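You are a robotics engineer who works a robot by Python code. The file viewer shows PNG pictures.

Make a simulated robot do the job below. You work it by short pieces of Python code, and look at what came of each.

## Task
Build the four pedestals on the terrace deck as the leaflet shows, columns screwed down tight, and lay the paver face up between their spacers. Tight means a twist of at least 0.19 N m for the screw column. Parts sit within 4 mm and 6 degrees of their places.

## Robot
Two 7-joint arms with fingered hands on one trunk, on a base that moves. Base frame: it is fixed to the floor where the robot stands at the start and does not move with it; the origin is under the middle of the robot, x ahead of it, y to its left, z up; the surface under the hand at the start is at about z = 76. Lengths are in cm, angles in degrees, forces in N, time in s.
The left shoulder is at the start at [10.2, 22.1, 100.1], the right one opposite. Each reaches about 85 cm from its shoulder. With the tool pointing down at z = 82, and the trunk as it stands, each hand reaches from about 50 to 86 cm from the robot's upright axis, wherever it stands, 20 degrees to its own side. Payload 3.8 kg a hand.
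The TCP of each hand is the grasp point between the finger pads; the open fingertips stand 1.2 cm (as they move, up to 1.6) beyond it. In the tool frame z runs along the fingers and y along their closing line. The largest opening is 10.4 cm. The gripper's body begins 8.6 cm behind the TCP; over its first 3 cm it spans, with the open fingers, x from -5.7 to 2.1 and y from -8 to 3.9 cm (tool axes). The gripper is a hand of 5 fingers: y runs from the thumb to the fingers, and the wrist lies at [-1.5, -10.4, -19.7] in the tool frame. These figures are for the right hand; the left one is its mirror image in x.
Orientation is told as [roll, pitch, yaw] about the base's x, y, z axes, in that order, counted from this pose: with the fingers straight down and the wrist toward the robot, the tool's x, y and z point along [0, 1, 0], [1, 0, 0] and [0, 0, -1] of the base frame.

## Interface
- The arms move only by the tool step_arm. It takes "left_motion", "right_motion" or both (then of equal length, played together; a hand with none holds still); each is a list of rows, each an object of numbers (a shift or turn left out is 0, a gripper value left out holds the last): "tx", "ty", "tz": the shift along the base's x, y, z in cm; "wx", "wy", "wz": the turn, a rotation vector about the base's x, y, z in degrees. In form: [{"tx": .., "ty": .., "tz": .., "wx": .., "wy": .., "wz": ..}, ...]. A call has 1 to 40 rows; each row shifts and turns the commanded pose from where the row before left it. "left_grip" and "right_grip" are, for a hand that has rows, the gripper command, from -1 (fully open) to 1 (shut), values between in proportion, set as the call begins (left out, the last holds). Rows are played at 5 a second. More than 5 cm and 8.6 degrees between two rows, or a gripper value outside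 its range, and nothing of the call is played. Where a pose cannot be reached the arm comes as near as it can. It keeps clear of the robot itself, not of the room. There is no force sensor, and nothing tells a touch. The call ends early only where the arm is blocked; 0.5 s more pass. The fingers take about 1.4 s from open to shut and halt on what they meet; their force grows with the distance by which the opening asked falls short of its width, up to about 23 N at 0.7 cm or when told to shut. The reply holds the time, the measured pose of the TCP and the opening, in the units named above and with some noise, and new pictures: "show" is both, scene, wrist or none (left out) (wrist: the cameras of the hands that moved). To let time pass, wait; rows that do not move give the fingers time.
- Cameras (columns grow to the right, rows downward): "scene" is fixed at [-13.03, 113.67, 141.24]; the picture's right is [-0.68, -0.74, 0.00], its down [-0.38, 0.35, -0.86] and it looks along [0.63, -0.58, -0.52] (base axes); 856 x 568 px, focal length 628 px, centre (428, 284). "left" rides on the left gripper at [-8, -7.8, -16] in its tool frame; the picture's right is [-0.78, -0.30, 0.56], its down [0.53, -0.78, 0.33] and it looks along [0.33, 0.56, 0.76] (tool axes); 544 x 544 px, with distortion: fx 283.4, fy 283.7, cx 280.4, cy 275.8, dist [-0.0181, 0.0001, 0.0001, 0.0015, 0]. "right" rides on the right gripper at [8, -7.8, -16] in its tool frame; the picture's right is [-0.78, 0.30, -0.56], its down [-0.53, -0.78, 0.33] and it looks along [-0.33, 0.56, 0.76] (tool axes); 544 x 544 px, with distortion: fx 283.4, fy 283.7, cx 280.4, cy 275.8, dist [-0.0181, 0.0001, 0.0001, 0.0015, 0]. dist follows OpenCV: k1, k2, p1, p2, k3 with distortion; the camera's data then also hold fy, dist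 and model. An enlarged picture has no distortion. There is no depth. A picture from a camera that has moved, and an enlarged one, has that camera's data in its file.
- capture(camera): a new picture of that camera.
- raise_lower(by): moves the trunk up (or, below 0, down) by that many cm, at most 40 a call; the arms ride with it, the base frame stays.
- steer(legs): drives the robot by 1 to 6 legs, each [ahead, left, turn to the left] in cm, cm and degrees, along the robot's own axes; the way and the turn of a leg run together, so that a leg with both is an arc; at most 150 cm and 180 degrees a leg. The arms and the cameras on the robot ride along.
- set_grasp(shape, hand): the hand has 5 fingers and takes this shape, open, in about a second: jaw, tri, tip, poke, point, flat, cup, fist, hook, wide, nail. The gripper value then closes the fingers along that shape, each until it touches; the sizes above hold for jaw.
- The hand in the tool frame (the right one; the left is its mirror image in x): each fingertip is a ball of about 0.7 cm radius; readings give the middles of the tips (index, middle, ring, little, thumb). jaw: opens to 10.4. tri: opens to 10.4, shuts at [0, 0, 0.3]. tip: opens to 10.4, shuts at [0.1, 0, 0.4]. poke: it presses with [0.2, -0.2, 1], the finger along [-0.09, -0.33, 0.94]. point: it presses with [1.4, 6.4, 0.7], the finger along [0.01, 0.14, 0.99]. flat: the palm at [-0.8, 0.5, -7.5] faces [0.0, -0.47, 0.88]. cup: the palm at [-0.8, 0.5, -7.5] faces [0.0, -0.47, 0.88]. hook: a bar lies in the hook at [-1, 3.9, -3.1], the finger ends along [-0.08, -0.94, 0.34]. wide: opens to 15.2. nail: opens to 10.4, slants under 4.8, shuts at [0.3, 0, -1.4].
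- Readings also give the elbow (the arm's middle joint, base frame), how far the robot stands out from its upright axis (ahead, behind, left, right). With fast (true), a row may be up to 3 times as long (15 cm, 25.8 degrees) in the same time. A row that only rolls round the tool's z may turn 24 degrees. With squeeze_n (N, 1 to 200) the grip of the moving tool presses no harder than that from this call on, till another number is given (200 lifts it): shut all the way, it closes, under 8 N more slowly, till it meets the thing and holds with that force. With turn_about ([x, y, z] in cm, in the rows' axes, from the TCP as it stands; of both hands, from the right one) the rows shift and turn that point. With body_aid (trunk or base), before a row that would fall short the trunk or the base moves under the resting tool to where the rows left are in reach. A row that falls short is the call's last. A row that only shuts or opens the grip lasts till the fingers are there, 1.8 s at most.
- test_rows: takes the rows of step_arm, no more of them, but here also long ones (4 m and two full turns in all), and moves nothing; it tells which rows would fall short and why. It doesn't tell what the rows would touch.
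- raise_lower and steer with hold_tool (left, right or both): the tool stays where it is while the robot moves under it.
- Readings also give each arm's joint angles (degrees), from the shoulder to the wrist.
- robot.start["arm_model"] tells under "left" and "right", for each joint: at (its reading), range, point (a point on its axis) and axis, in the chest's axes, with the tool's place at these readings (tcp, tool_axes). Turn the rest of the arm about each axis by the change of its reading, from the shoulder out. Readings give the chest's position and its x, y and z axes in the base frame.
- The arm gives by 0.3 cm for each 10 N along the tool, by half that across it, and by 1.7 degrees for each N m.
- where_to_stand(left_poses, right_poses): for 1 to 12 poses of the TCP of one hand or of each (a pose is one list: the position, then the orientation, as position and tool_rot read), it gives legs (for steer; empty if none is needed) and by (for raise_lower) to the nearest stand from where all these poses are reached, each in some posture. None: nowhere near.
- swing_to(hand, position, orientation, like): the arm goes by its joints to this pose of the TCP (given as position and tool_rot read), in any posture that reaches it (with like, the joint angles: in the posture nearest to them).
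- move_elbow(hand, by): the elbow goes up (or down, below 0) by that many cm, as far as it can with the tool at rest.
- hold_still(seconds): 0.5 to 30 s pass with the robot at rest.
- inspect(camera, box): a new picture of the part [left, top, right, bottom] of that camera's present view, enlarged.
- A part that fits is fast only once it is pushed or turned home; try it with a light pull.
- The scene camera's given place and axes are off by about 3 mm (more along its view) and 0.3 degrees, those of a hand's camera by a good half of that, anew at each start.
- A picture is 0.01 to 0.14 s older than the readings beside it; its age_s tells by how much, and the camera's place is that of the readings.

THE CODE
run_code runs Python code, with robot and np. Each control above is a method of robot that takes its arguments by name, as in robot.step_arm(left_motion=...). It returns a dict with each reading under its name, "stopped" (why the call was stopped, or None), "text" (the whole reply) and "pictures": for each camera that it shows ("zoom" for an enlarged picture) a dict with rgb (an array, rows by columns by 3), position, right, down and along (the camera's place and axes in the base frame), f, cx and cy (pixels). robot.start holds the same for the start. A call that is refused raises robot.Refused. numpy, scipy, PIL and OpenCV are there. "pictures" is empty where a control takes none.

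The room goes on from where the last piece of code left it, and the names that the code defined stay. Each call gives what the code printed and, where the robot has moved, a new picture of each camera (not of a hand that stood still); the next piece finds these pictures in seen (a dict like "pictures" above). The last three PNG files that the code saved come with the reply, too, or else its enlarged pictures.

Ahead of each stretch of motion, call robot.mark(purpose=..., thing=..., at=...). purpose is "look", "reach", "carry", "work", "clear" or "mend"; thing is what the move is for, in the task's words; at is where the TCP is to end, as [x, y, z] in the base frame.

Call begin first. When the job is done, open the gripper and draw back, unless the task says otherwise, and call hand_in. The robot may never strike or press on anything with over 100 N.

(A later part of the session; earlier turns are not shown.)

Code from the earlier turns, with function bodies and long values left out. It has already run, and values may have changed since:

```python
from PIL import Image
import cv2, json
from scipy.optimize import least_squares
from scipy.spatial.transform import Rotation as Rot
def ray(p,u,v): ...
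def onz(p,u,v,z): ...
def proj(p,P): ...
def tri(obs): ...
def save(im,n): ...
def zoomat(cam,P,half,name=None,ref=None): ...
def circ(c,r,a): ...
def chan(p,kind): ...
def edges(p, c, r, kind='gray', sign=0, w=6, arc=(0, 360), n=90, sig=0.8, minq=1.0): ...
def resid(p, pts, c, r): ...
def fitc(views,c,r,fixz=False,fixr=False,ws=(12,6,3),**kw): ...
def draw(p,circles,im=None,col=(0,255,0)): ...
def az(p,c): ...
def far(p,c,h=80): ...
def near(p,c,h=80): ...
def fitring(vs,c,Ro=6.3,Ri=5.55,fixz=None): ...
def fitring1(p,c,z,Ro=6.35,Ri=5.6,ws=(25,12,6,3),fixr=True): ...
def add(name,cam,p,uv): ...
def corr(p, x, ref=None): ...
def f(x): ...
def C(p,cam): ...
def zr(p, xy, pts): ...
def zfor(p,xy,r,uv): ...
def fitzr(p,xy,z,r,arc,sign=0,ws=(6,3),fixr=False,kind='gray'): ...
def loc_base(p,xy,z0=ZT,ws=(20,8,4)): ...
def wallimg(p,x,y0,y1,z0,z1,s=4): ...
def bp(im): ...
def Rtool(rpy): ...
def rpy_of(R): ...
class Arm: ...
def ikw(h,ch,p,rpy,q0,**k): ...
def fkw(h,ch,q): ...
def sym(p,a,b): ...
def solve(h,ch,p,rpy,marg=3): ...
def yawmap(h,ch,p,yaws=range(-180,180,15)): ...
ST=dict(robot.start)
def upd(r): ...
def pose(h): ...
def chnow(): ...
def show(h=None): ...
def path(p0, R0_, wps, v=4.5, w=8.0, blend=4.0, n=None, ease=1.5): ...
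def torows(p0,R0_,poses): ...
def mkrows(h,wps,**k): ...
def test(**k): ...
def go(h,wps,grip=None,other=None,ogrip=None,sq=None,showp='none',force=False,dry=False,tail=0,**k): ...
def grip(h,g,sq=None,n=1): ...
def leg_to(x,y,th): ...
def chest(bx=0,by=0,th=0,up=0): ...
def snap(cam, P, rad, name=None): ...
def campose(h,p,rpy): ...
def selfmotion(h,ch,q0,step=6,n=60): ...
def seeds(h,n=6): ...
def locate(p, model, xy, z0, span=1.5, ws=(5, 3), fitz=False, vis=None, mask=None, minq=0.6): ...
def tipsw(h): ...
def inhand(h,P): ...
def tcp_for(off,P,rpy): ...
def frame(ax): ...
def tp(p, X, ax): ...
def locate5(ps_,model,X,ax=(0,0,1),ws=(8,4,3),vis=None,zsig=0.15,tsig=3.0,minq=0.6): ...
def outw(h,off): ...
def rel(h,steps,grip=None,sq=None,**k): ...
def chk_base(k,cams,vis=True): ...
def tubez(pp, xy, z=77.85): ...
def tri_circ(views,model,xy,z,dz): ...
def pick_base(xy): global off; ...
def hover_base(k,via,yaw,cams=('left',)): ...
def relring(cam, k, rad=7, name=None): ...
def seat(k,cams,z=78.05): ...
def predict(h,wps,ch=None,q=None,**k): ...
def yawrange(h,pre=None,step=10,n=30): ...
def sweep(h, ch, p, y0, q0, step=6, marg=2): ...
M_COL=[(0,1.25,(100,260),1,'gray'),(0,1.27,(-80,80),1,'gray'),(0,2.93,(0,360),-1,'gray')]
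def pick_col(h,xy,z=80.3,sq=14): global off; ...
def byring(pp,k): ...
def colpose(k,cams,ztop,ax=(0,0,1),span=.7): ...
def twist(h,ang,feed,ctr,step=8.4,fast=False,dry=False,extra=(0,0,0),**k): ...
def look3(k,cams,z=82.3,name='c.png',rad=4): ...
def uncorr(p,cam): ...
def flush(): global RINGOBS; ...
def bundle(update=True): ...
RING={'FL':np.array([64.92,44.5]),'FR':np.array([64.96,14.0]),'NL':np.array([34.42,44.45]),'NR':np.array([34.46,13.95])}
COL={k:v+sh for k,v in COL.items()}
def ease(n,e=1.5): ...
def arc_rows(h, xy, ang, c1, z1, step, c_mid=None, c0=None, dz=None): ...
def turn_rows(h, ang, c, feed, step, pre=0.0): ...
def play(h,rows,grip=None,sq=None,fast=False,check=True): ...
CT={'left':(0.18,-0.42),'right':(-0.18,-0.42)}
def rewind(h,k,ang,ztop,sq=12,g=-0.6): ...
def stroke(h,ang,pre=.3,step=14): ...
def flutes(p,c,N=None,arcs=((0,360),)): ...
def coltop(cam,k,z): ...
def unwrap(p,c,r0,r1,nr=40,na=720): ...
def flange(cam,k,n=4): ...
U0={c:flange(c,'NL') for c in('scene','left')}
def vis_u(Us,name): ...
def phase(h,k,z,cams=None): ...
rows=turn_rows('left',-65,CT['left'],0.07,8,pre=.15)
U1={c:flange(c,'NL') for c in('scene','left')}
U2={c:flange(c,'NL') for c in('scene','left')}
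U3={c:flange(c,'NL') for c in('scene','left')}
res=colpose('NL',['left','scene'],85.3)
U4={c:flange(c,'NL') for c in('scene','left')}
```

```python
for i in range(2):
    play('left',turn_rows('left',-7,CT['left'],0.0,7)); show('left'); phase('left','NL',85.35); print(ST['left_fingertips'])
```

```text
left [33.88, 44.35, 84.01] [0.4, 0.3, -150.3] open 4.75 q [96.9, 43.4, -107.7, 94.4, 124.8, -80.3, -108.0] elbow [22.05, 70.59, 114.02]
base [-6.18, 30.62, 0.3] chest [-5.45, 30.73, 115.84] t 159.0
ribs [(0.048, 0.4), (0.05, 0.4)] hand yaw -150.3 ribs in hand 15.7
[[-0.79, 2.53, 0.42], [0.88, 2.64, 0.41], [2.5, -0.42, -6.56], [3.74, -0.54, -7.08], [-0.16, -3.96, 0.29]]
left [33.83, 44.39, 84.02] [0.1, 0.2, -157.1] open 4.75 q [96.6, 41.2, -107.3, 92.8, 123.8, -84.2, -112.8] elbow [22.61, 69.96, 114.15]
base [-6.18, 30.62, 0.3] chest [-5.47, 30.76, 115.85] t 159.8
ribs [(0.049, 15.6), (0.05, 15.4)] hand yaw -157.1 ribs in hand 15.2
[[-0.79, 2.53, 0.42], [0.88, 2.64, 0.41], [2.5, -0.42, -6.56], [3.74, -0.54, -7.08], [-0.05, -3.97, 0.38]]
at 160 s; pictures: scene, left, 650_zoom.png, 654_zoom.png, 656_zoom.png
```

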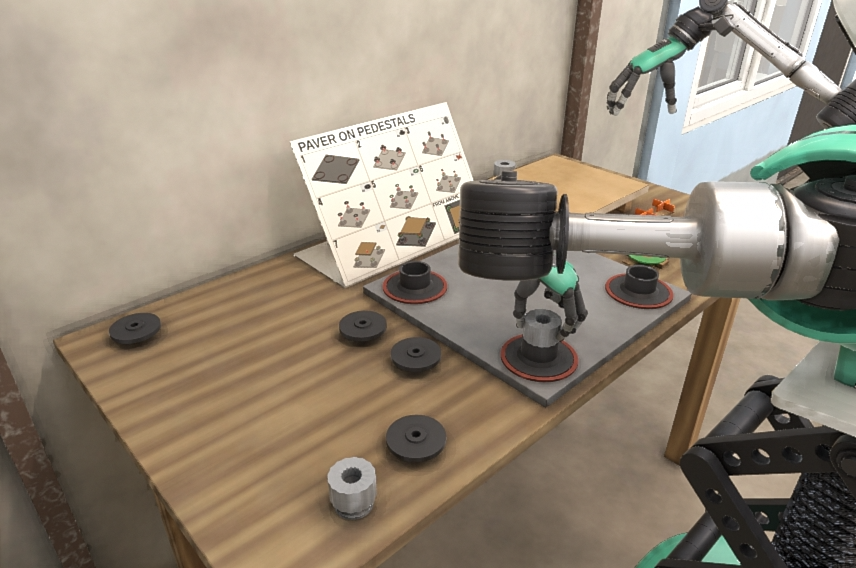

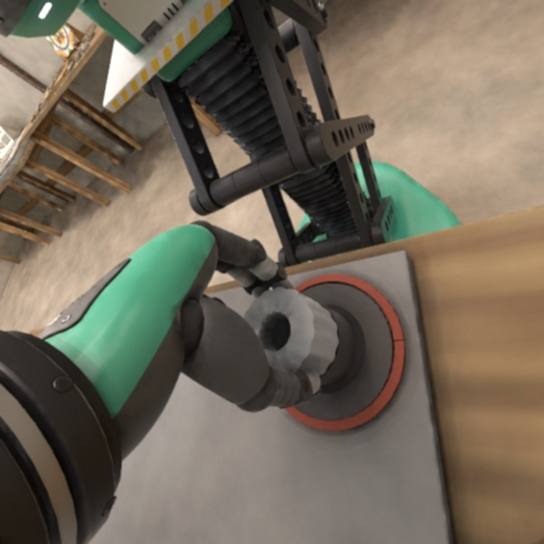

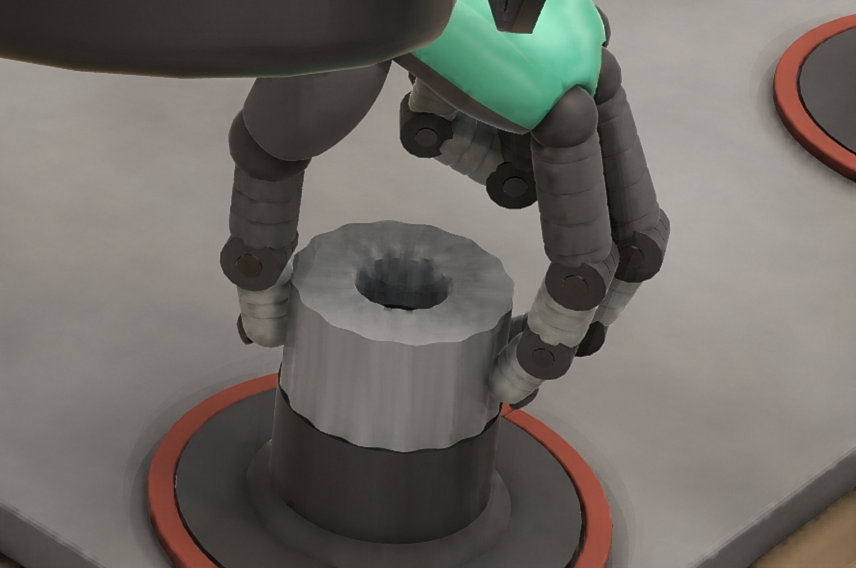

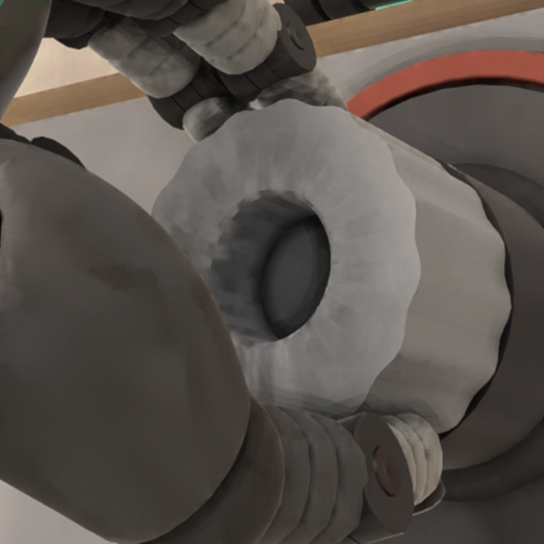

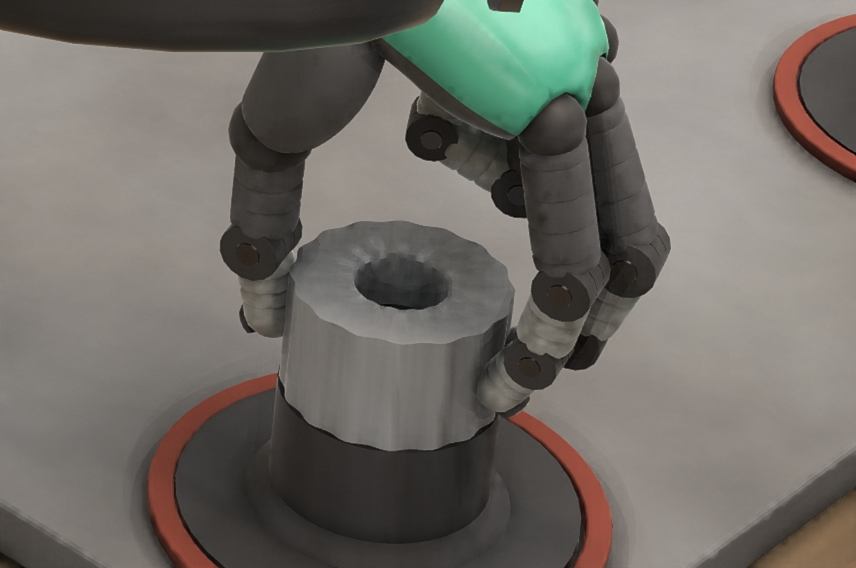

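```python
robot.mark(purpose='reach',thing='base, to hold it still',at=[32,40.5,79.3])
upd(robot.set_grasp(shape='poke',hand='right')); print(ST['right_fingertips'],ST['right_opening'])
def holdpose(h,k,yaw,pitch=-40,rad=4.65,dz=0.0,roll=0):
    R=Rtool([roll,pitch,yaw]); tip=np.array(ST[h+'_fingertips'][0]); a=np.radians(yaw)
    ball=np.r_[RING[k]-rad*np.array([np.cos(a),np.sin(a)]),78.3+0.7+dz]
    return ball-R@tip,[roll,pitch,yaw]
for yaw in (45,60,75):
    T,rpy=holdpose('right','NL',yaw); R=Rtool(rpy)
    print(yaw,T,'wrist',T+R@[-1.5,-10.4,-19.7],'cam',T+R@[8,-7.8,-16],'body low',T+R@[0,-8,-8.6])
    a=np.radians(yaw); back=-np.array([np.cos(a),np.sin(a),0])
    wps=[(T+back*12+[4,-4,14],[0,-25,yaw]),(T+back*2+[0,0,3.5],rpy),(T+[0,0,1],rpy)]
    predict('right',wps); go('right',wps,dry=True)
```

```text
[[0.09, 0.69, 0.49], [-0.9, -0.28, -4.46], [-2.45, -0.72, -5.21], [-3.89, -0.88, -5.54], [1.07, 0.1, -3.9]] 0.0
45 [30.6  40.5  78.93] wrist [17.07 24.85 87.34] cam [13.44 34.66 86.17] body low [22.36 32.26 80.38]
pred: max err 4.44 end q [-13.  10. -35. 119.  21. -22. -26.] critical elbow [ 14.5 -15.4 110.1]
TEST: ['right hand would fall short: row 9, 10, 11 (row 9: joint 4 at its end (1 is at the shoulder); short by 4.3 cm and 3.0 degrees; another posture of the arm reaches the last pose; with body_aid the robot looks for a place from which the rows are in reach)']
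60 [31.75 39.65 78.93] wrist [22.74 21.03 87.34] cam [16.69 29.57 86.17] body low [25.92 29.55 80.38]
pred: max err 0.02 end q [ 18.  36. -56. 115.  33. -13.  -5.] critical elbow [ 14.6 -15.3 110. ]
75 [33.09 39.12 78.93] wrist [29.19 18.81 87.34] cam [21.15 25.49 86.17] body low [30.07 27.86 80.38]
pred: max err 0.01 end q [ 21.  32. -48. 106.  93. -29. -65.] critical elbow [ 6.4 -4.9 90.5]
at 161 s; pictures: scene, right
```

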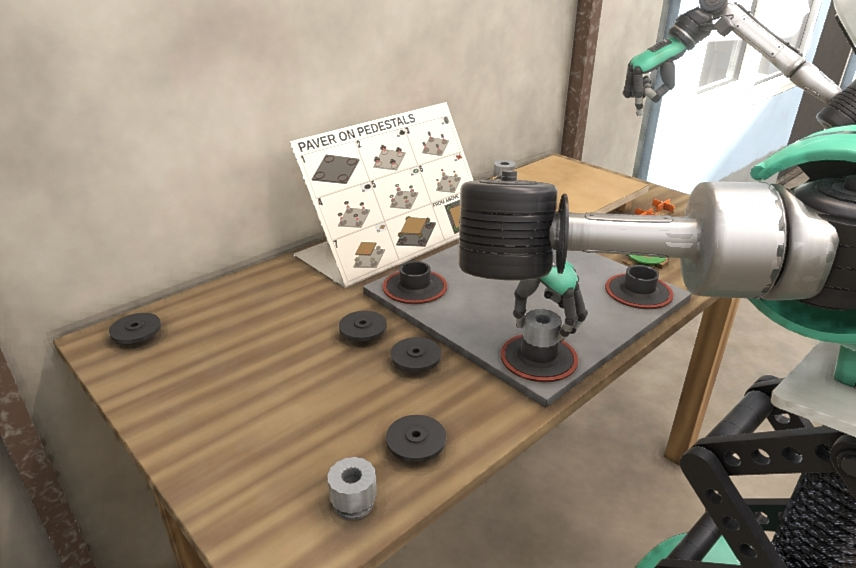

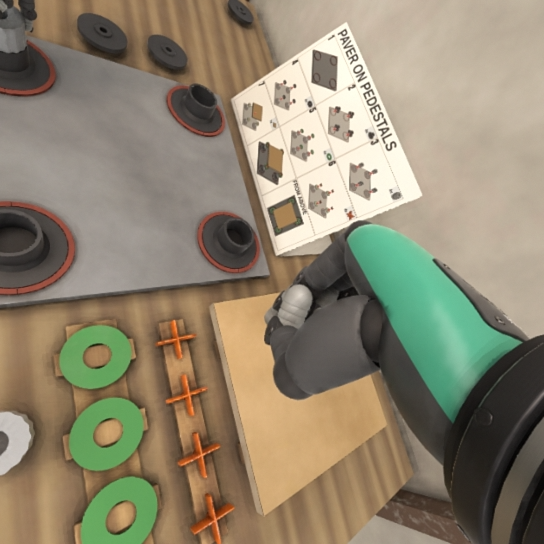

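```python
grip('left',-0.6)
T,rpy=holdpose('right','NL',60); a=np.radians(60); back=-np.array([np.cos(a),np.sin(a),0])
wps=[(T+back*12+[4,-4,14],[0,-25,60]),(T+back*2.5+[0,0,3.5],rpy),(T+[0,0,1],rpy)]
rl=arc_rows('left',RING['NL'],137,CT['left'],85.35-1.15,8.2,c_mid=(0,-.1)); rr=mkrows('right',wps,n=len(rl)+2); rl+=[{'tx':0}]*2
assert test(left_motion=rl,right_motion=rr)
upd(robot.step_arm(left_motion=rl,right_motion=rr)); show(); print(tipsw('right')[0], np.linalg.norm(tipsw('right')[0][:2]-RING['NL']))
look3('NL',['scene','right','left'],z=81,rad=7)
```

```text
left [34.65, 44.19, 84.16] [0.2, 0.0, -20.9] open 8.34 q [98.5, 64.9, -114.8, 135.2, 36.8, -54.0, 68.6] elbow [13.59, 77.92, 114.23]
right [32.18, 40.14, 80.18] [0.0, -39.8, 60.0] open 0.0 q [17.9, 34.0, -55.2, 114.8, 33.1, -14.5, -5.9] elbow [4.97, -5.88, 90.36]
base [-6.18, 30.61, 0.3] chest [-5.32, 30.68, 115.76] t 167.6
[32.01 40.45 79.93] 4.670272851885618
at 168 s; pictures: scene, right, left, c.png
```

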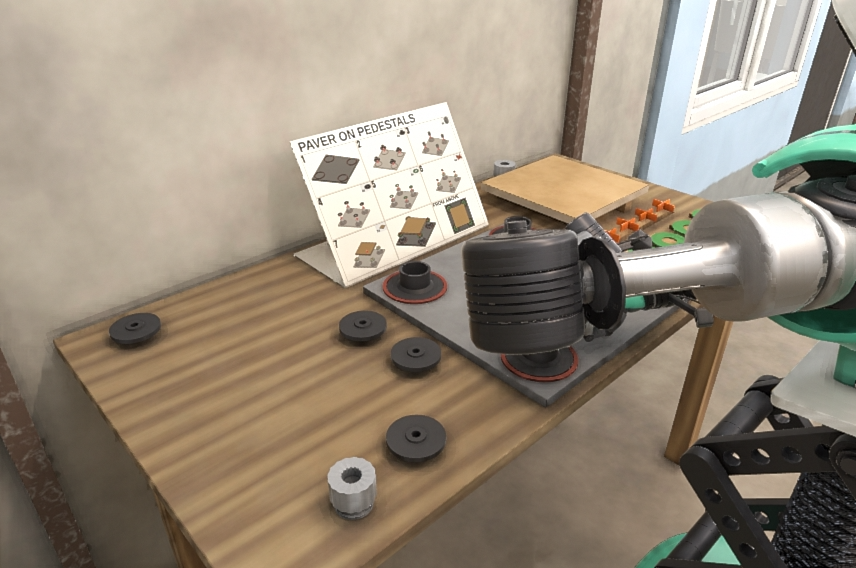

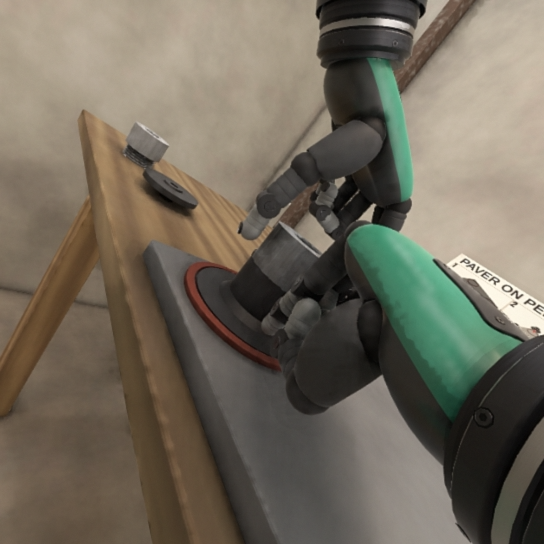

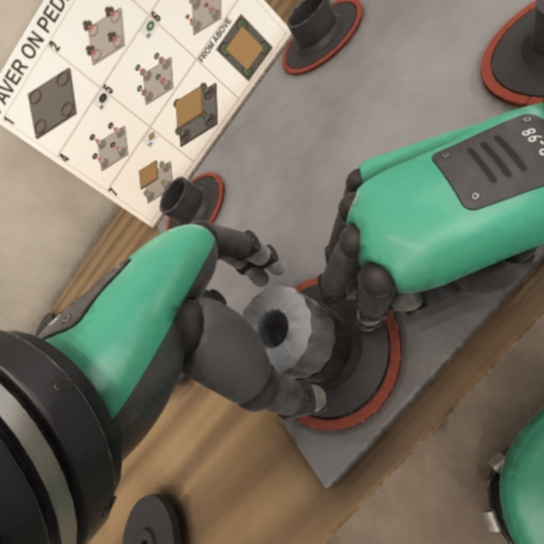

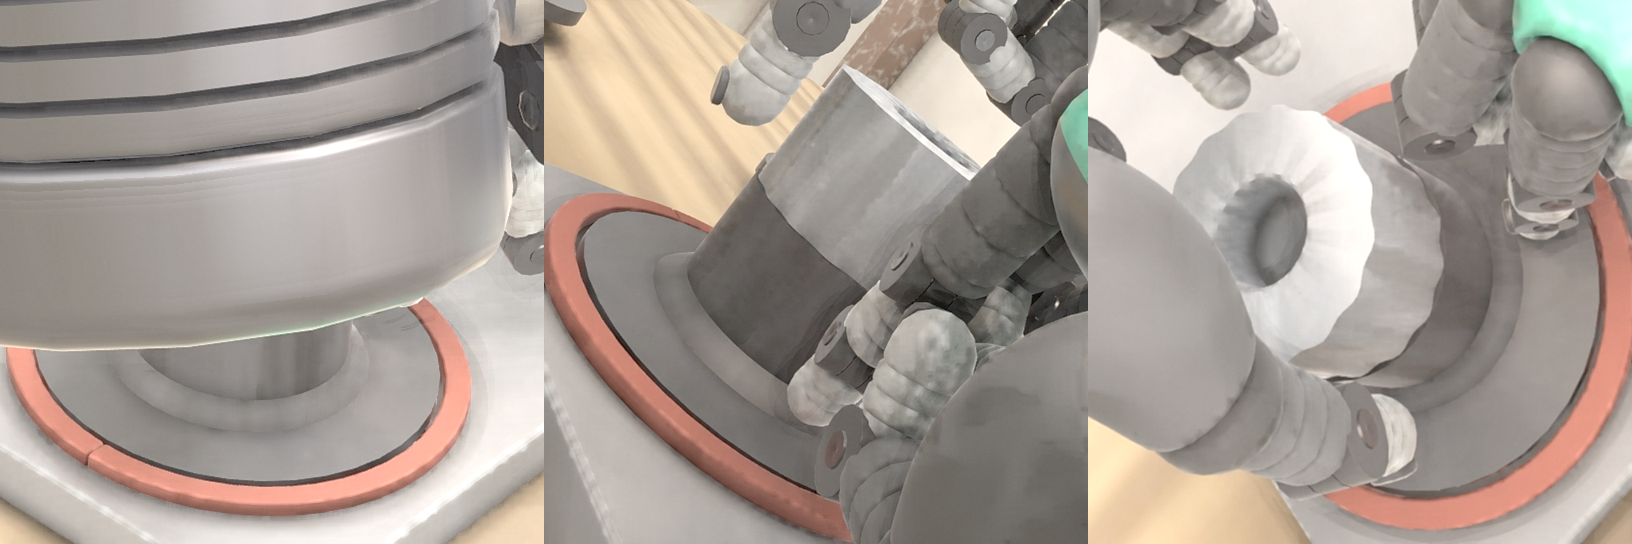

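```python
robot.mark(purpose='work',thing='screw column',at=[34.6,44.4,84.2])
rl=arc_rows('left',RING['NL'],28,CT['left'],85.35-1.15,8); n=len(rl)
rr=[{'tz':-1.45*f} for f in np.diff(np.r_[0,ease(n)])]
upd(robot.step_arm(left_motion=rl,right_motion=rr)); show(); print(ST['right_fingertips'][0],tipsw('right')[0])
grip('left',1,sq=14); show('left'); phase('left','NL',85.35,['left']); print(ST['left_fingertips'])
look3('NL',['right','left'],z=81,rad=7)
```

```text
left [34.96, 44.16, 84.24] [-0.4, -0.2, 7.2] open 8.34 q [96.2, 55.5, -111.9, 135.5, 34.1, -77.3, 99.6] elbow [17.51, 75.25, 113.5]
right [32.21, 40.12, 79.06] [-0.1, -40.1, 60.0] open 0.0 q [18.1, 34.0, -56.2, 113.1, 33.3, -12.5, -6.4] elbow [4.97, -5.65, 90.4]
base [-6.18, 30.61, 0.3] chest [-5.24, 30.76, 115.71] t 169.2
[0.22, 0.12, 0.3] [32.16 40.48 78.91]
left [34.94, 44.18, 84.22] [-0.3, -0.1, 7.2] open 5.33 q [96.2, 55.4, -111.9, 135.4, 34.1, -77.3, 99.5] elbow [17.75, 75.31, 113.36]
base [-6.18, 30.61, 0.3] chest [-5.28, 30.77, 115.72] t 171.1
ribs [(0.052, 15.3)] hand yaw 7.2 ribs in hand 8.1
[[-0.88, 2.72, 0.39], [0.97, 3.11, 0.41], [2.52, -0.79, -5.56], [3.54, -0.82, -6.17], [-0.06, -4.16, 0.3]]
at 171 s; pictures: scene, right, left, c.png
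```

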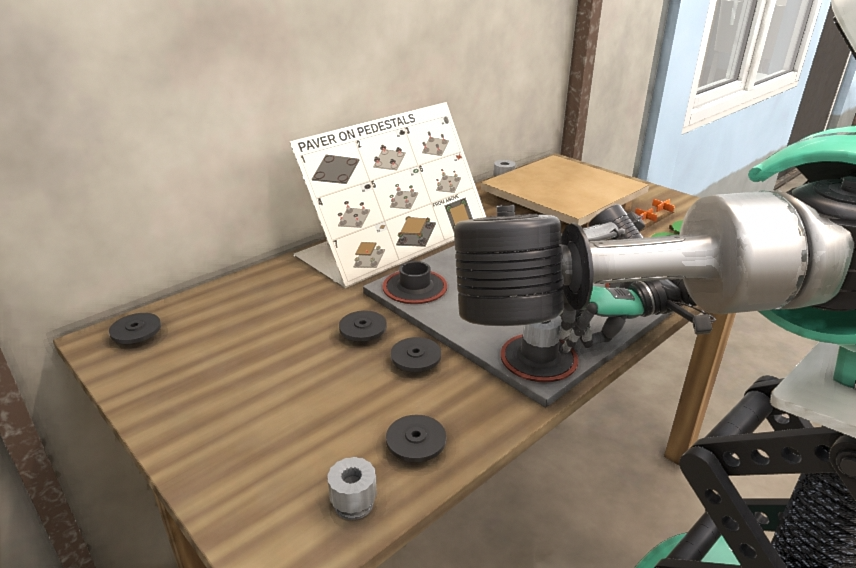

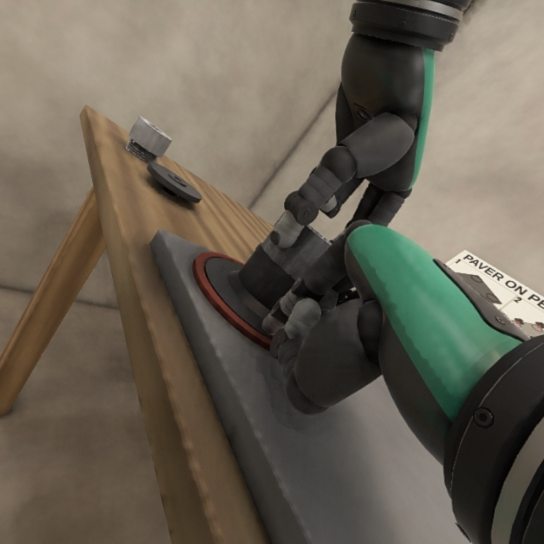

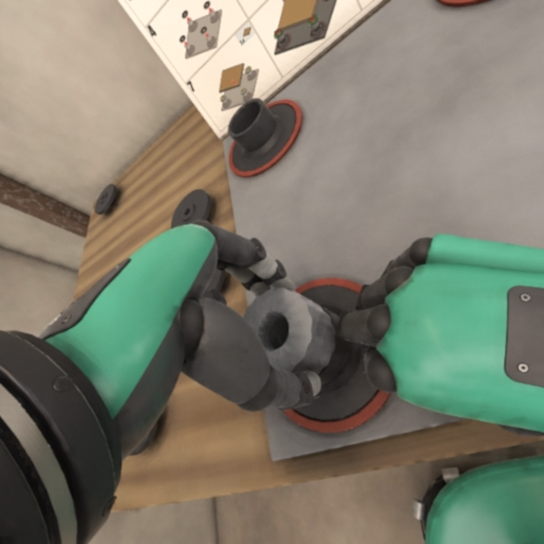

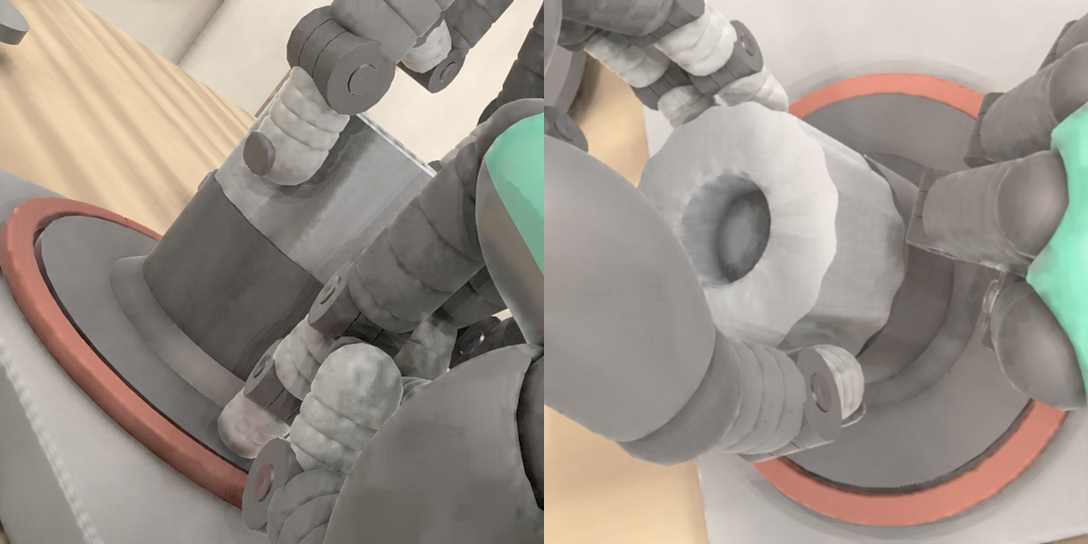

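```python
for i in range(3):
    y0=ST['left_tool_rot'][2]
    play('left',turn_rows('left',-7,CT['left'],0.0,7,pre=.25 if i==0 else 0)); print(ST['left_position'],ST['left_tool_rot'],ST['right_position'],ST['right_fingertips'][0]); phase('left','NL',85.35,['left']); print(ST['left_fingertips'])
look3('NL',['right','left'],z=81,rad=7)
```

```text
[34.9, 44.2, 84.24] [-0.4, -0.3, 0.5] [32.18, 40.17, 79.06] [0.22, 0.12, 0.3]
ribs [(0.051, 14.5)] hand yaw 0.5 ribs in hand 14.0
[[-0.9, 2.57, 0.42], [0.94, 2.75, 0.32], [2.53, -0.58, -6.26], [3.6, -0.73, -6.89], [-0.42, -3.86, 0.32]]
[34.88, 44.12, 84.16] [-0.4, -0.4, -6.1] [32.02, 40.27, 79.08] [0.13, -0.11, 0.28]
ribs [(0.051, 9.2)] hand yaw -6.1 ribs in hand 15.3
[[-0.9, 2.57, 0.42], [0.94, 2.75, 0.32], [2.54, -0.44, -6.61], [3.71, -0.47, -7.14], [-0.3, -3.82, 0.31]]
[34.9, 44.22, 84.1] [-0.5, 0.0, -13.2] [31.98, 40.22, 79.09] [0.13, -0.11, 0.28]
ribs [(0.051, 0.9)] hand yaw -13.2 ribs in hand 14.1
[[-0.9, 2.57, 0.42], [0.94, 2.75, 0.32], [2.54, -0.44, -6.61], [3.71, -0.47, -7.14], [-0.19, -3.79, 0.27]]
at 174 s; pictures: scene, left, c.png
```

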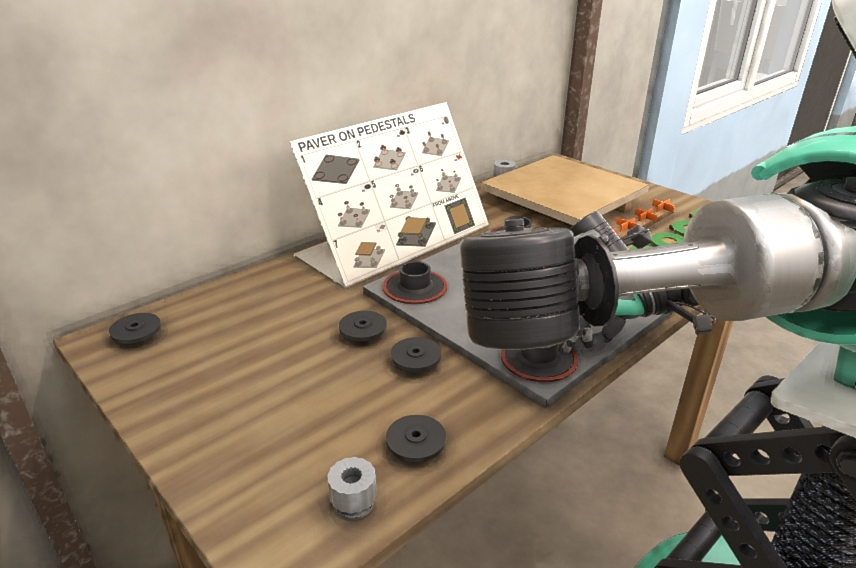

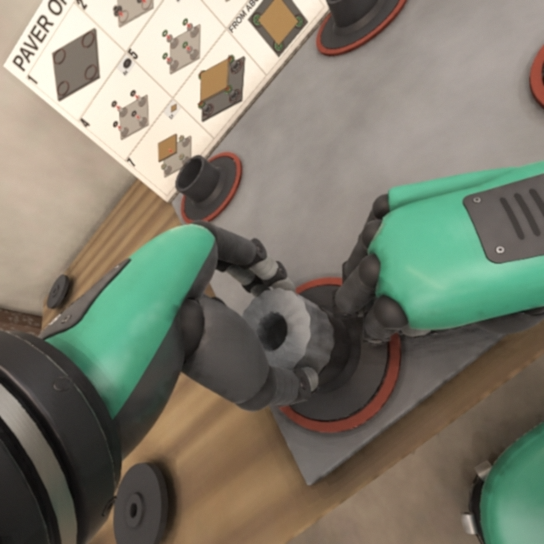

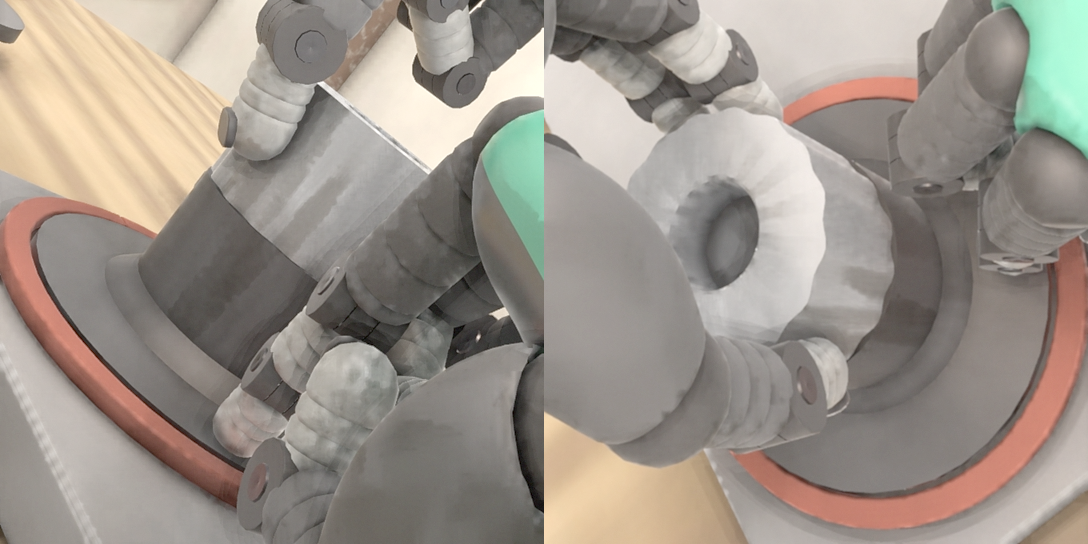

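```python
def grab(cam): return C(robot.capture(camera=cam)['pictures'][cam],cam)
def handmask(h):
    m=np.zeros((544,544),np.uint8); cv2.fillPoly(m,[np.array([(0,300),(190,205),(300,230),(345,330),(335,430),(200,420),(130,544),(0,544)])],1)
    return m if h=='left' else m[:,::-1]
def springback(h,pa,pb,excl=None,vis=None):
    # rotation of the camera between two pictures, from still points on the table plane and the leaflet
    ga,gb=[cv2.cvtColor(p['rgb'],cv2.COLOR_RGB2GRAY) for p in(pa,pb)]
    m=(1-cv2.dilate(handmask(h).copy(),np.ones((25,25),np.uint8)))
    pts=cv2.goodFeaturesToTrack(ga,400,0.01,6,mask=m)
    q,st,_=cv2.calcOpticalFlowPyrLK(ga,gb,pts,None,winSize=(15,15)); b,st2,_=cv2.calcOpticalFlowPyrLK(gb,ga,q,None,winSize=(15,15))
    ok=(st[:,0]==1)&(np.linalg.norm(b-pts,axis=2)[:,0]<.15); pts=pts[ok,0];q=q[ok,0]; X=[];Q=[];U=[]
    for (u,v),qq in zip(pts,q):
        o,d=ray(pa,u,v)
        if d[2]>-.05: continue
        P=o+d*(77.3-o[2])/d[2]
        n=np.array([26.2,0,-14.7]); t=((np.array([76.2,0,76.3])-o)@n)/(d@n); L=o+d*t
        if t>0 and 11<L[1]<53 and 76.5<L[2]<102: P=L
        elif not(25<P[0]<97 and -40<P[1]<100): continue
        if excl is not None and excl(u,v): continue
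        X.append(P);Q.append(qq);U.append((u,v))
    X=np.array(X);Q=np.array(Q);c=pose(h)[0]
    f=lambda x:(proj(pa,Rot.from_rotvec(np.radians(x[3:])).inv().apply(X-c-x[:3])+c)-Q).ravel()
    s=least_squares(f,np.zeros(6),loss='cauchy',f_scale=.15)
    if vis:
        im=pa['rgb'].copy()
        for u,e in zip(U,np.linalg.norm(s.fun.reshape(-1,2),axis=1)): cv2.circle(im,(int(u[0]),int(u[1])),2,(0,255,0) if e<.3 else (255,0,0),-1)
        save(im,vis)
    return s.x.round(3),len(X),round(float(np.median(np.abs(s.fun))),3)
pa=grab('left'); print(ST['left_joint angles'])
grip('left',-0.6); pb=grab('left'); show('left')
print(springback('left',pa,pb,vis='a.png',excl=lambda u,v:u>335 and 150<v<345)); phase('left','NL',85.35,['left'])
```

```text
[97.9, 63.0, -114.1, 135.7, 34.6, -59.9, 77.9]
left [34.89, 44.11, 84.05] [-0.5, -0.2, -13.8] open 8.35 q [97.9, 63.2, -114.2, 135.6, 34.5, -59.2, 77.2] elbow [14.35, 77.91, 113.97]
base [-6.18, 30.61, 0.3] chest [-5.3, 30.67, 115.76] t 176.0
(array([-0.05, -0.24,  0.41,  0.15,  0.53, -0.18]), 130, 0.225)
ribs [(0.051, 20.5)] hand yaw -13.8 ribs in hand 11.8
at 176 s; pictures: scene, left, a.png
```

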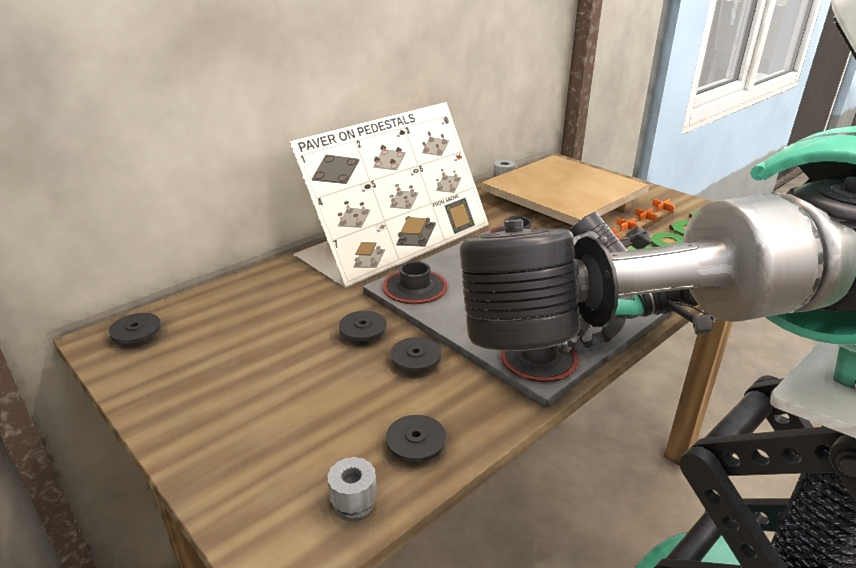

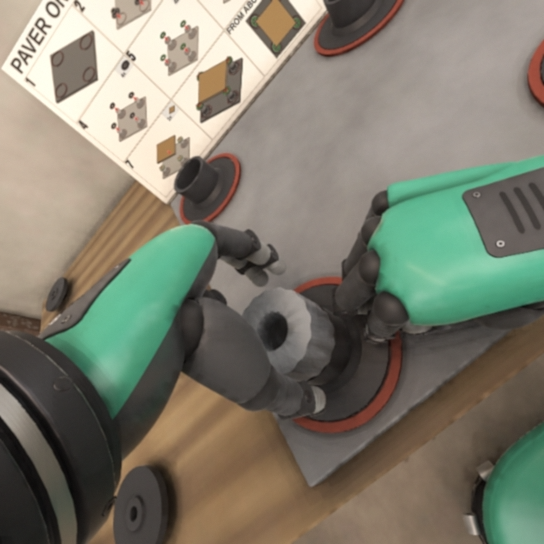

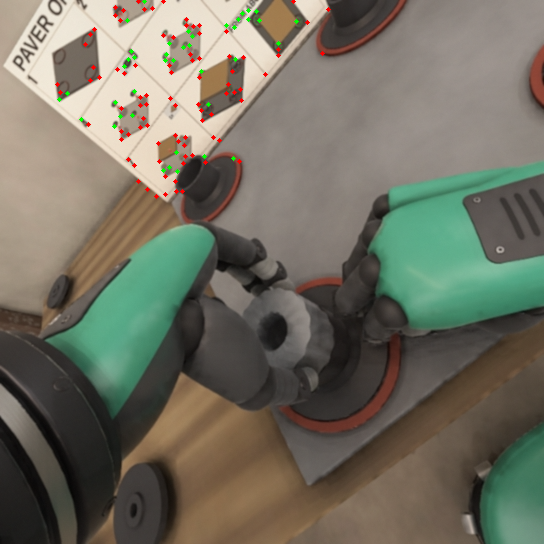

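```python
print('right',ST['right_position'],ST['right_tool_rot'],ST['right_fingertips'][0])
rl=arc_rows('left',RING['NL'],22,CT['left'],85.35-1.15,8); n=len(rl)
rr=[{'tz':-0.4*f} for f in np.diff(np.r_[0,ease(n)])]
upd(robot.step_arm(left_motion=rl,right_motion=rr)); show(); print(ST['right_fingertips'][0],tipsw('right')[0])
grip('left',1,sq=14); print(ST['left_tool_rot']); phase('left','NL',85.35,['left'])
for i in range(2):
    play('left',turn_rows('left',-8,CT['left'],0.0,8,pre=.3 if i==0 else 0)); print(ST['left_position'],ST['left_tool_rot'],ST['left_joint angles'],ST['right_position'],ST['right_fingertips'][0]); phase('left','NL',85.35,['left']); print(ST['left_fingertips'])
look3('NL',['right','left'],z=81,rad=7)
```

```text
right [32.28, 40.13, 79.0] [0.0, -40.1, 59.9] [0.18, 0.05, 0.32]
left [34.77, 44.34, 84.08] [-0.1, 0.0, 7.9] open 8.35 q [95.2, 55.3, -111.1, 135.5, 34.1, -78.5, 99.8] elbow [17.77, 75.15, 113.37]
right [32.14, 40.16, 78.86] [0.1, -40.5, 59.9] open 0.0 q [18.1, 34.0, -56.4, 112.8, 33.4, -11.8, -6.5] elbow [5.02, -5.75, 90.41]
base [-6.18, 30.61, 0.3] chest [-5.32, 30.63, 115.72] t 177.9
[0.18, 0.05, 0.32] [32.11 40.46 78.65]
[-0.1, 0.0, 7.9]
ribs [(0.05, 20.8)] hand yaw 7.9 ribs in hand 12.9
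[34.91, 44.31, 84.11] [0.3, 0.1, 0.7] [95.8, 57.9, -111.9, 135.6, 33.5, -72.7, 92.3] [32.15, 40.2, 78.9] [0.2, -0.02, 0.3]
ribs [(0.05, 19.7)] hand yaw 0.7 ribs in hand 19.0
[[-0.84, 2.7, 0.4], [0.95, 2.87, 0.38], [2.58, -0.72, -6.36], [3.75, -0.72, -7.0], [-0.44, -3.71, 0.33]]
[34.7, 44.23, 84.08] [0.2, -0.1, -6.8] [97.4, 60.4, -113.9, 135.8, 33.3, -65.8, 85.2] [31.88, 40.35, 78.94] [0.19, 0.1, 0.36]
ribs [(0.051, 16.7)] hand yaw -6.8 ribs in hand 1.0
[[-0.83, 2.82, 0.46], [1.03, 2.89, 0.44], [2.45, -0.52, -6.54], [3.71, -0.67, -6.99], [-0.36, -3.64, 0.31]]
at 182 s; pictures: scene, left, c.png
```

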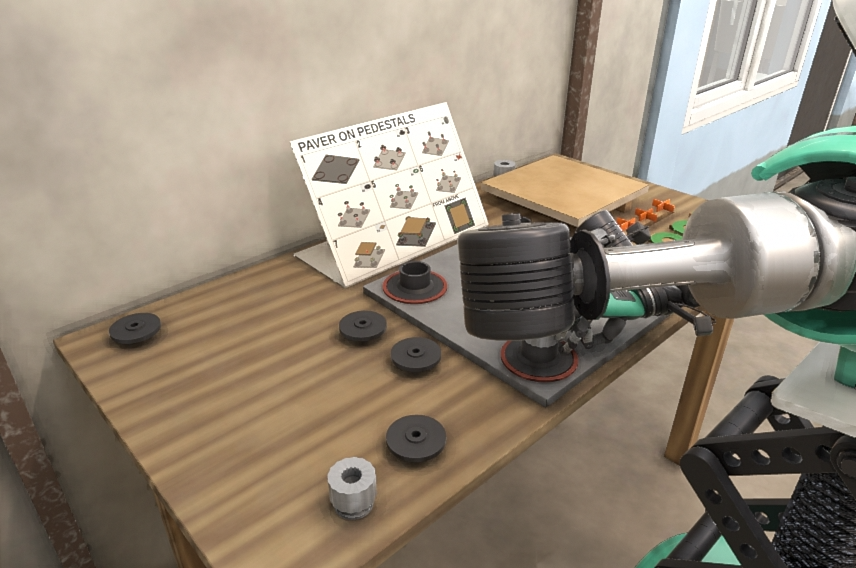

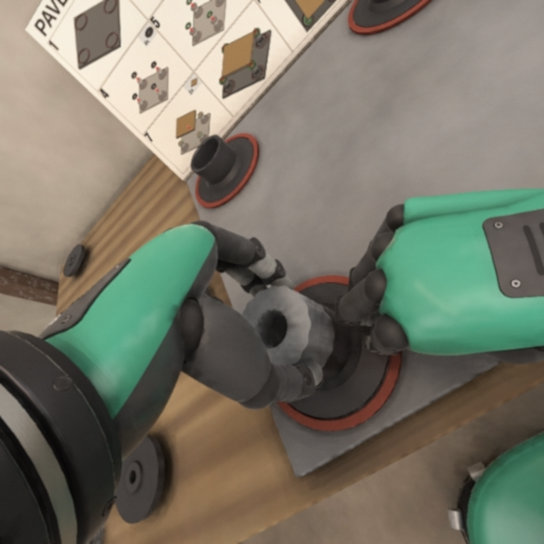

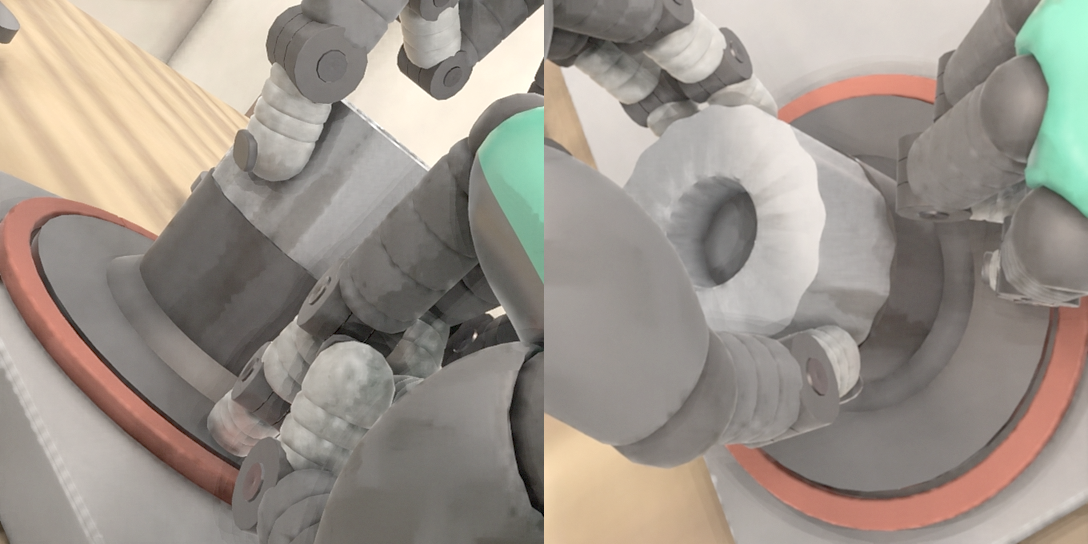

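```python
robot.mark(purpose='clear',thing='screw column',at=[35,50,91])
grip('left',-0.7)
pL,_=pose('left'); pR,_=pose('right')
go('left',[(pL+[0,0,5.5],None),([35,54,91],[0,0,5])],other=[(pR+[-.7,-1.2,3],None),([31,26,97],[0,-30,55])],blend=3); show()
res=colpose('NL',['left','scene'],85.35); seat_r=None
look3('NL',['scene','right','left'],z=81,rad=7)
def sweep(h,ch,p,y0,q0,step=6,marg=2):
    out={}
    for sg in (1,-1):
        q=np.array(q0,float); y=y0; el=[]
        while abs(y-y0)<330:
            q2,e=ikw(h,ch,p,[0,0,y+sg*step],q,marg=marg,center=.15,it=16)
            if e>.1 or np.abs(q2-q).max()>25: break
            q=q2;y+=sg*step; el.append(fkw(h,ch,q)[2][3])
        out[sg]=(y,np.array(el)[np.argmin(np.array(el)[:,2])].round(0) if el else None)
    return out
def hi(h,ch,p,rpy):
    q,e=ikw(h,ch,p,rpy,[100,55,-110,110,60,-60,40],center=.1); return q if e<.1 else None
for st in ((0,30,0,13),(5,30,0,13),(8,30,0,13),(5,30,-15,13),(5,33,-25,13),(5,25,0,13),(5,30,0,5),(5,30,-15,5)):
    ch=chest(*st); q=hi('left',ch,[*RING['FL'],84.5],[0,0,0])
    hs=[y for y in (20,35,50,65,80) if solve('right',ch,*holdpose('right','FL',y)) is not None]
    print(st,sweep('left',ch,[*RING['FL'],84.5],0,q) if q is not None else None,hs)
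```

```text
TEST: ['right hand would fall short: row 6, 7 (row 6: joint 4 at its end (1 is at the shoulder); short by 2.0 cm and 1.0 degrees; the last pose is in reach with the trunk moved by 5.0 cm; with body_aid the robot looks for a place from which the rows are in reach)']
Traceback (most recent call last):
  File "code82", line 5, in <module>
    go('left',[(pL+[0,0,5.5],None),([35,54,91],[0,0,5])],other=[(pR+[-.7,-1.2,3],None),([31,26,97],[0,-30,55])],blend=3); show()
    ~~^^^^^^^^^^^^^^^^^^^^^^^^^^^^^^^^^^^^^^^^^^^^^^^^^^^^^^^^^^^^^^^^^^^^^^^^^^^^^^^^^^^^^^^^^^^^^^^^^^^^^^^^^^^^^^^^^^
  File "code23", line 72, in go
    if not ok and not force: raise RuntimeError('not reachable')
                             ^^^^^^^^^^^^^^^^^^^^^^^^^^^^^^^^^^^
RuntimeError: not reachable
at 184 s; pictures: scene, left
```

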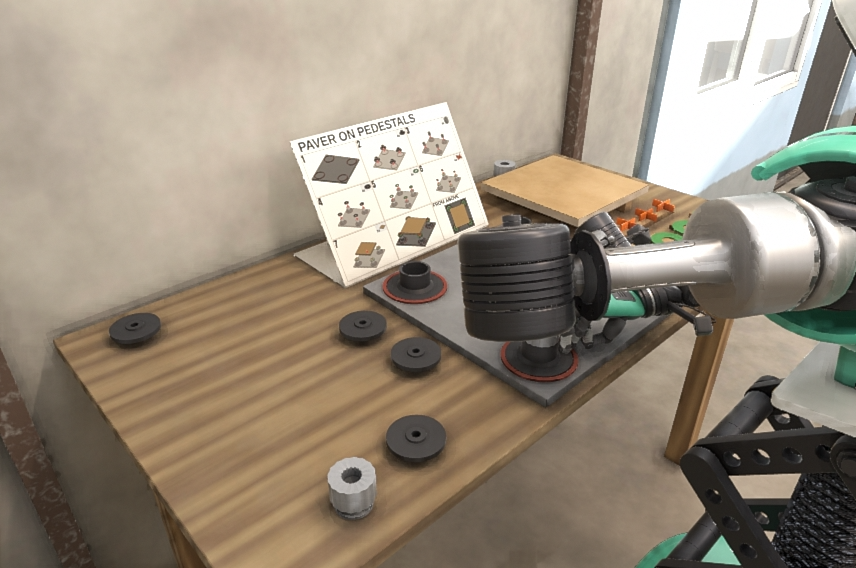

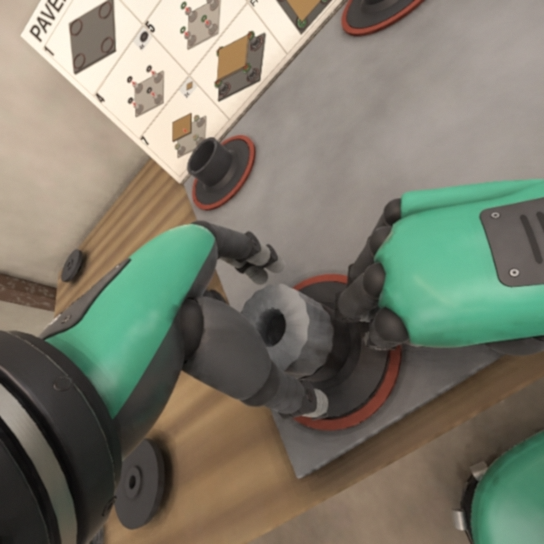

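```python
show()
def sweep(h,ch,p,y0,q0,step=6,marg=2):
    out={}
    for sg in (1,-1):
        q=np.array(q0,float); y=y0; el=[]
        while abs(y-y0)<330:
            q2,e=ikw(h,ch,p,[0,0,y+sg*step],q,marg=marg,center=.15,it=16)
            if e>.1 or np.abs(q2-q).max()>25: break
            q=q2;y+=sg*step; el.append(fkw(h,ch,q)[2][3])
        out[sg]=(y,np.array(el)[np.argmin(np.array(el)[:,2])].round(0) if el else None)
    return out
def hi(h,ch,p,rpy):
    q,e=ikw(h,ch,p,rpy,[100,55,-110,110,60,-60,40],center=.1); return q if e<.1 else None
for st in ((0,30,0,13),(5,30,0,13),(8,30,0,13),(5,30,-15,13),(5,33,-25,13),(5,25,0,13),(5,30,0,5),(5,30,-15,5)):
    ch=chest(*st); q=hi('left',ch,[*RING['FL'],84.5],[0,0,0])
    hs=[y for y in (20,35,50,65,80) if solve('right',ch,*holdpose('right','FL',y)) is not None]
    print(st,sweep('left',ch,[*RING['FL'],84.5],0,q) if q is not None else None,hs)
```

```text
left [34.8, 44.15, 83.88] [0.3, -0.1, -7.9] open 9.05 q [97.4, 60.7, -114.2, 135.8, 33.0, -64.9, 84.2] elbow [15.49, 76.99, 113.76]
right [32.08, 40.09, 78.82] [0.1, -40.4, 60.0] open 0.0 q [18.2, 34.1, -56.6, 112.7, 33.5, -11.7, -6.5] elbow [4.89, -5.66, 90.36]
base [-6.18, 30.61, 0.3] chest [-5.47, 30.58, 115.74] t 183.8
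(0, 30, 0, 13) {1: (90, array([ 32.,  60., 108.])), -1: (-84, array([ 30.,  64., 106.]))} [20, 35, 50, 65]
(5, 30, 0, 13) {1: (120, array([ 36.,  64., 108.])), -1: (-114, array([ 34.,  66., 105.]))} [20, 35, 50, 65, 80]
(8, 30, 0, 13) {1: (144, array([ 38.,  66., 108.])), -1: (-144, array([ 36.,  67., 105.]))} [20, 35, 50, 65, 80]
(5, 30, -15, 13) {1: (138, array([ 40.,  65., 109.])), -1: (-198, array([ 39.,  65., 106.]))} [20, 35, 50, 65]
(5, 33, -25, 13) {1: (114, array([ 43.,  66., 110.])), -1: (-210, array([ 43.,  66., 107.]))} [20, 35, 50]
(5, 25, 0, 13) {1: (126, array([ 34.,  62., 108.])), -1: (-114, array([ 33.,  62., 106.]))} [20, 35, 50, 65, 80]
(5, 30, 0, 5) {1: (144, array([ 37.,  69., 105.])), -1: (-150, array([ 37.,  69., 100.]))} [20, 35, 50, 65, 80]
(5, 30, -15, 5) {1: (126, array([ 40.,  70., 105.])), -1: (-210, array([ 41.,  68., 101.]))} [20, 35, 50, 65, 80]
at 184 s; pictures: none, as the robot has not moved
```

```python
pL,_=pose('left'); pR,_=pose('right')
c1=locate(snap('scene',[*COL['C1'],81],6),M_COL,COL['C1'],81.4); print(c1); c1=c1[0][:2]
robot.mark(purpose='reach',thing='screw column',at=[*map(float,c1),80.3])
wl=[(pL+[0,0,6.5],None),([*(c1-[0,6]),90],[0,0,10]),([*c1,87],[0,0,15]),([*c1,84.3],None)]
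wr=[(pR+[-.5,-1.5,4],None),([33,35,88],[0,-35,60]),([40,37,95],[0,-30,65])]
predict('left',wl); predict('right',wr)
go('left',wl,other=wr,blend=3); show()
print(locate(snap('left',[*c1,80],6),M_COL,c1,81.4,vis='c.png'))
res=colpose('NL',['scene','right'],85.35)
```

```text
(array([32.48, 83.83, 81.4 ]), 0.88, 128)
pred: max err 0.00 end q [ 106.  112. -115.  112.   65.  -41.   26.] critical elbow [ 14.9  77.  114.5]
pred: max err 0.01 end q [ 48.  36. -51. 117.  62. -43.  -6.] critical elbow [15.9 -7.1 97.5]
left [32.29, 83.94, 84.08] [0.0, -0.2, 15.1] open 9.05 q [104.2, 112.6, -113.7, 112.7, 64.9, -39.8, 25.9] elbow [-9.74, 80.76, 112.75]
right [40.06, 37.08, 94.6] [0.0, -30.0, 65.0] open 0.0 q [46.9, 36.3, -50.3, 117.5, 61.4, -42.7, -5.9] elbow [16.13, -6.71, 97.22]
base [-6.18, 30.61, 0.3] chest [-5.31, 30.56, 115.76] t 187.4
(array([32.41, 83.84, 81.4 ]), 1.11, 101)
NL col top [34.55 44.46 85.39] off [0.13 0.01] tilt [-0.4 -0.3] (0.85, 293)
at 187 s; pictures: scene, right, left, c.png, a.png, b.png
```

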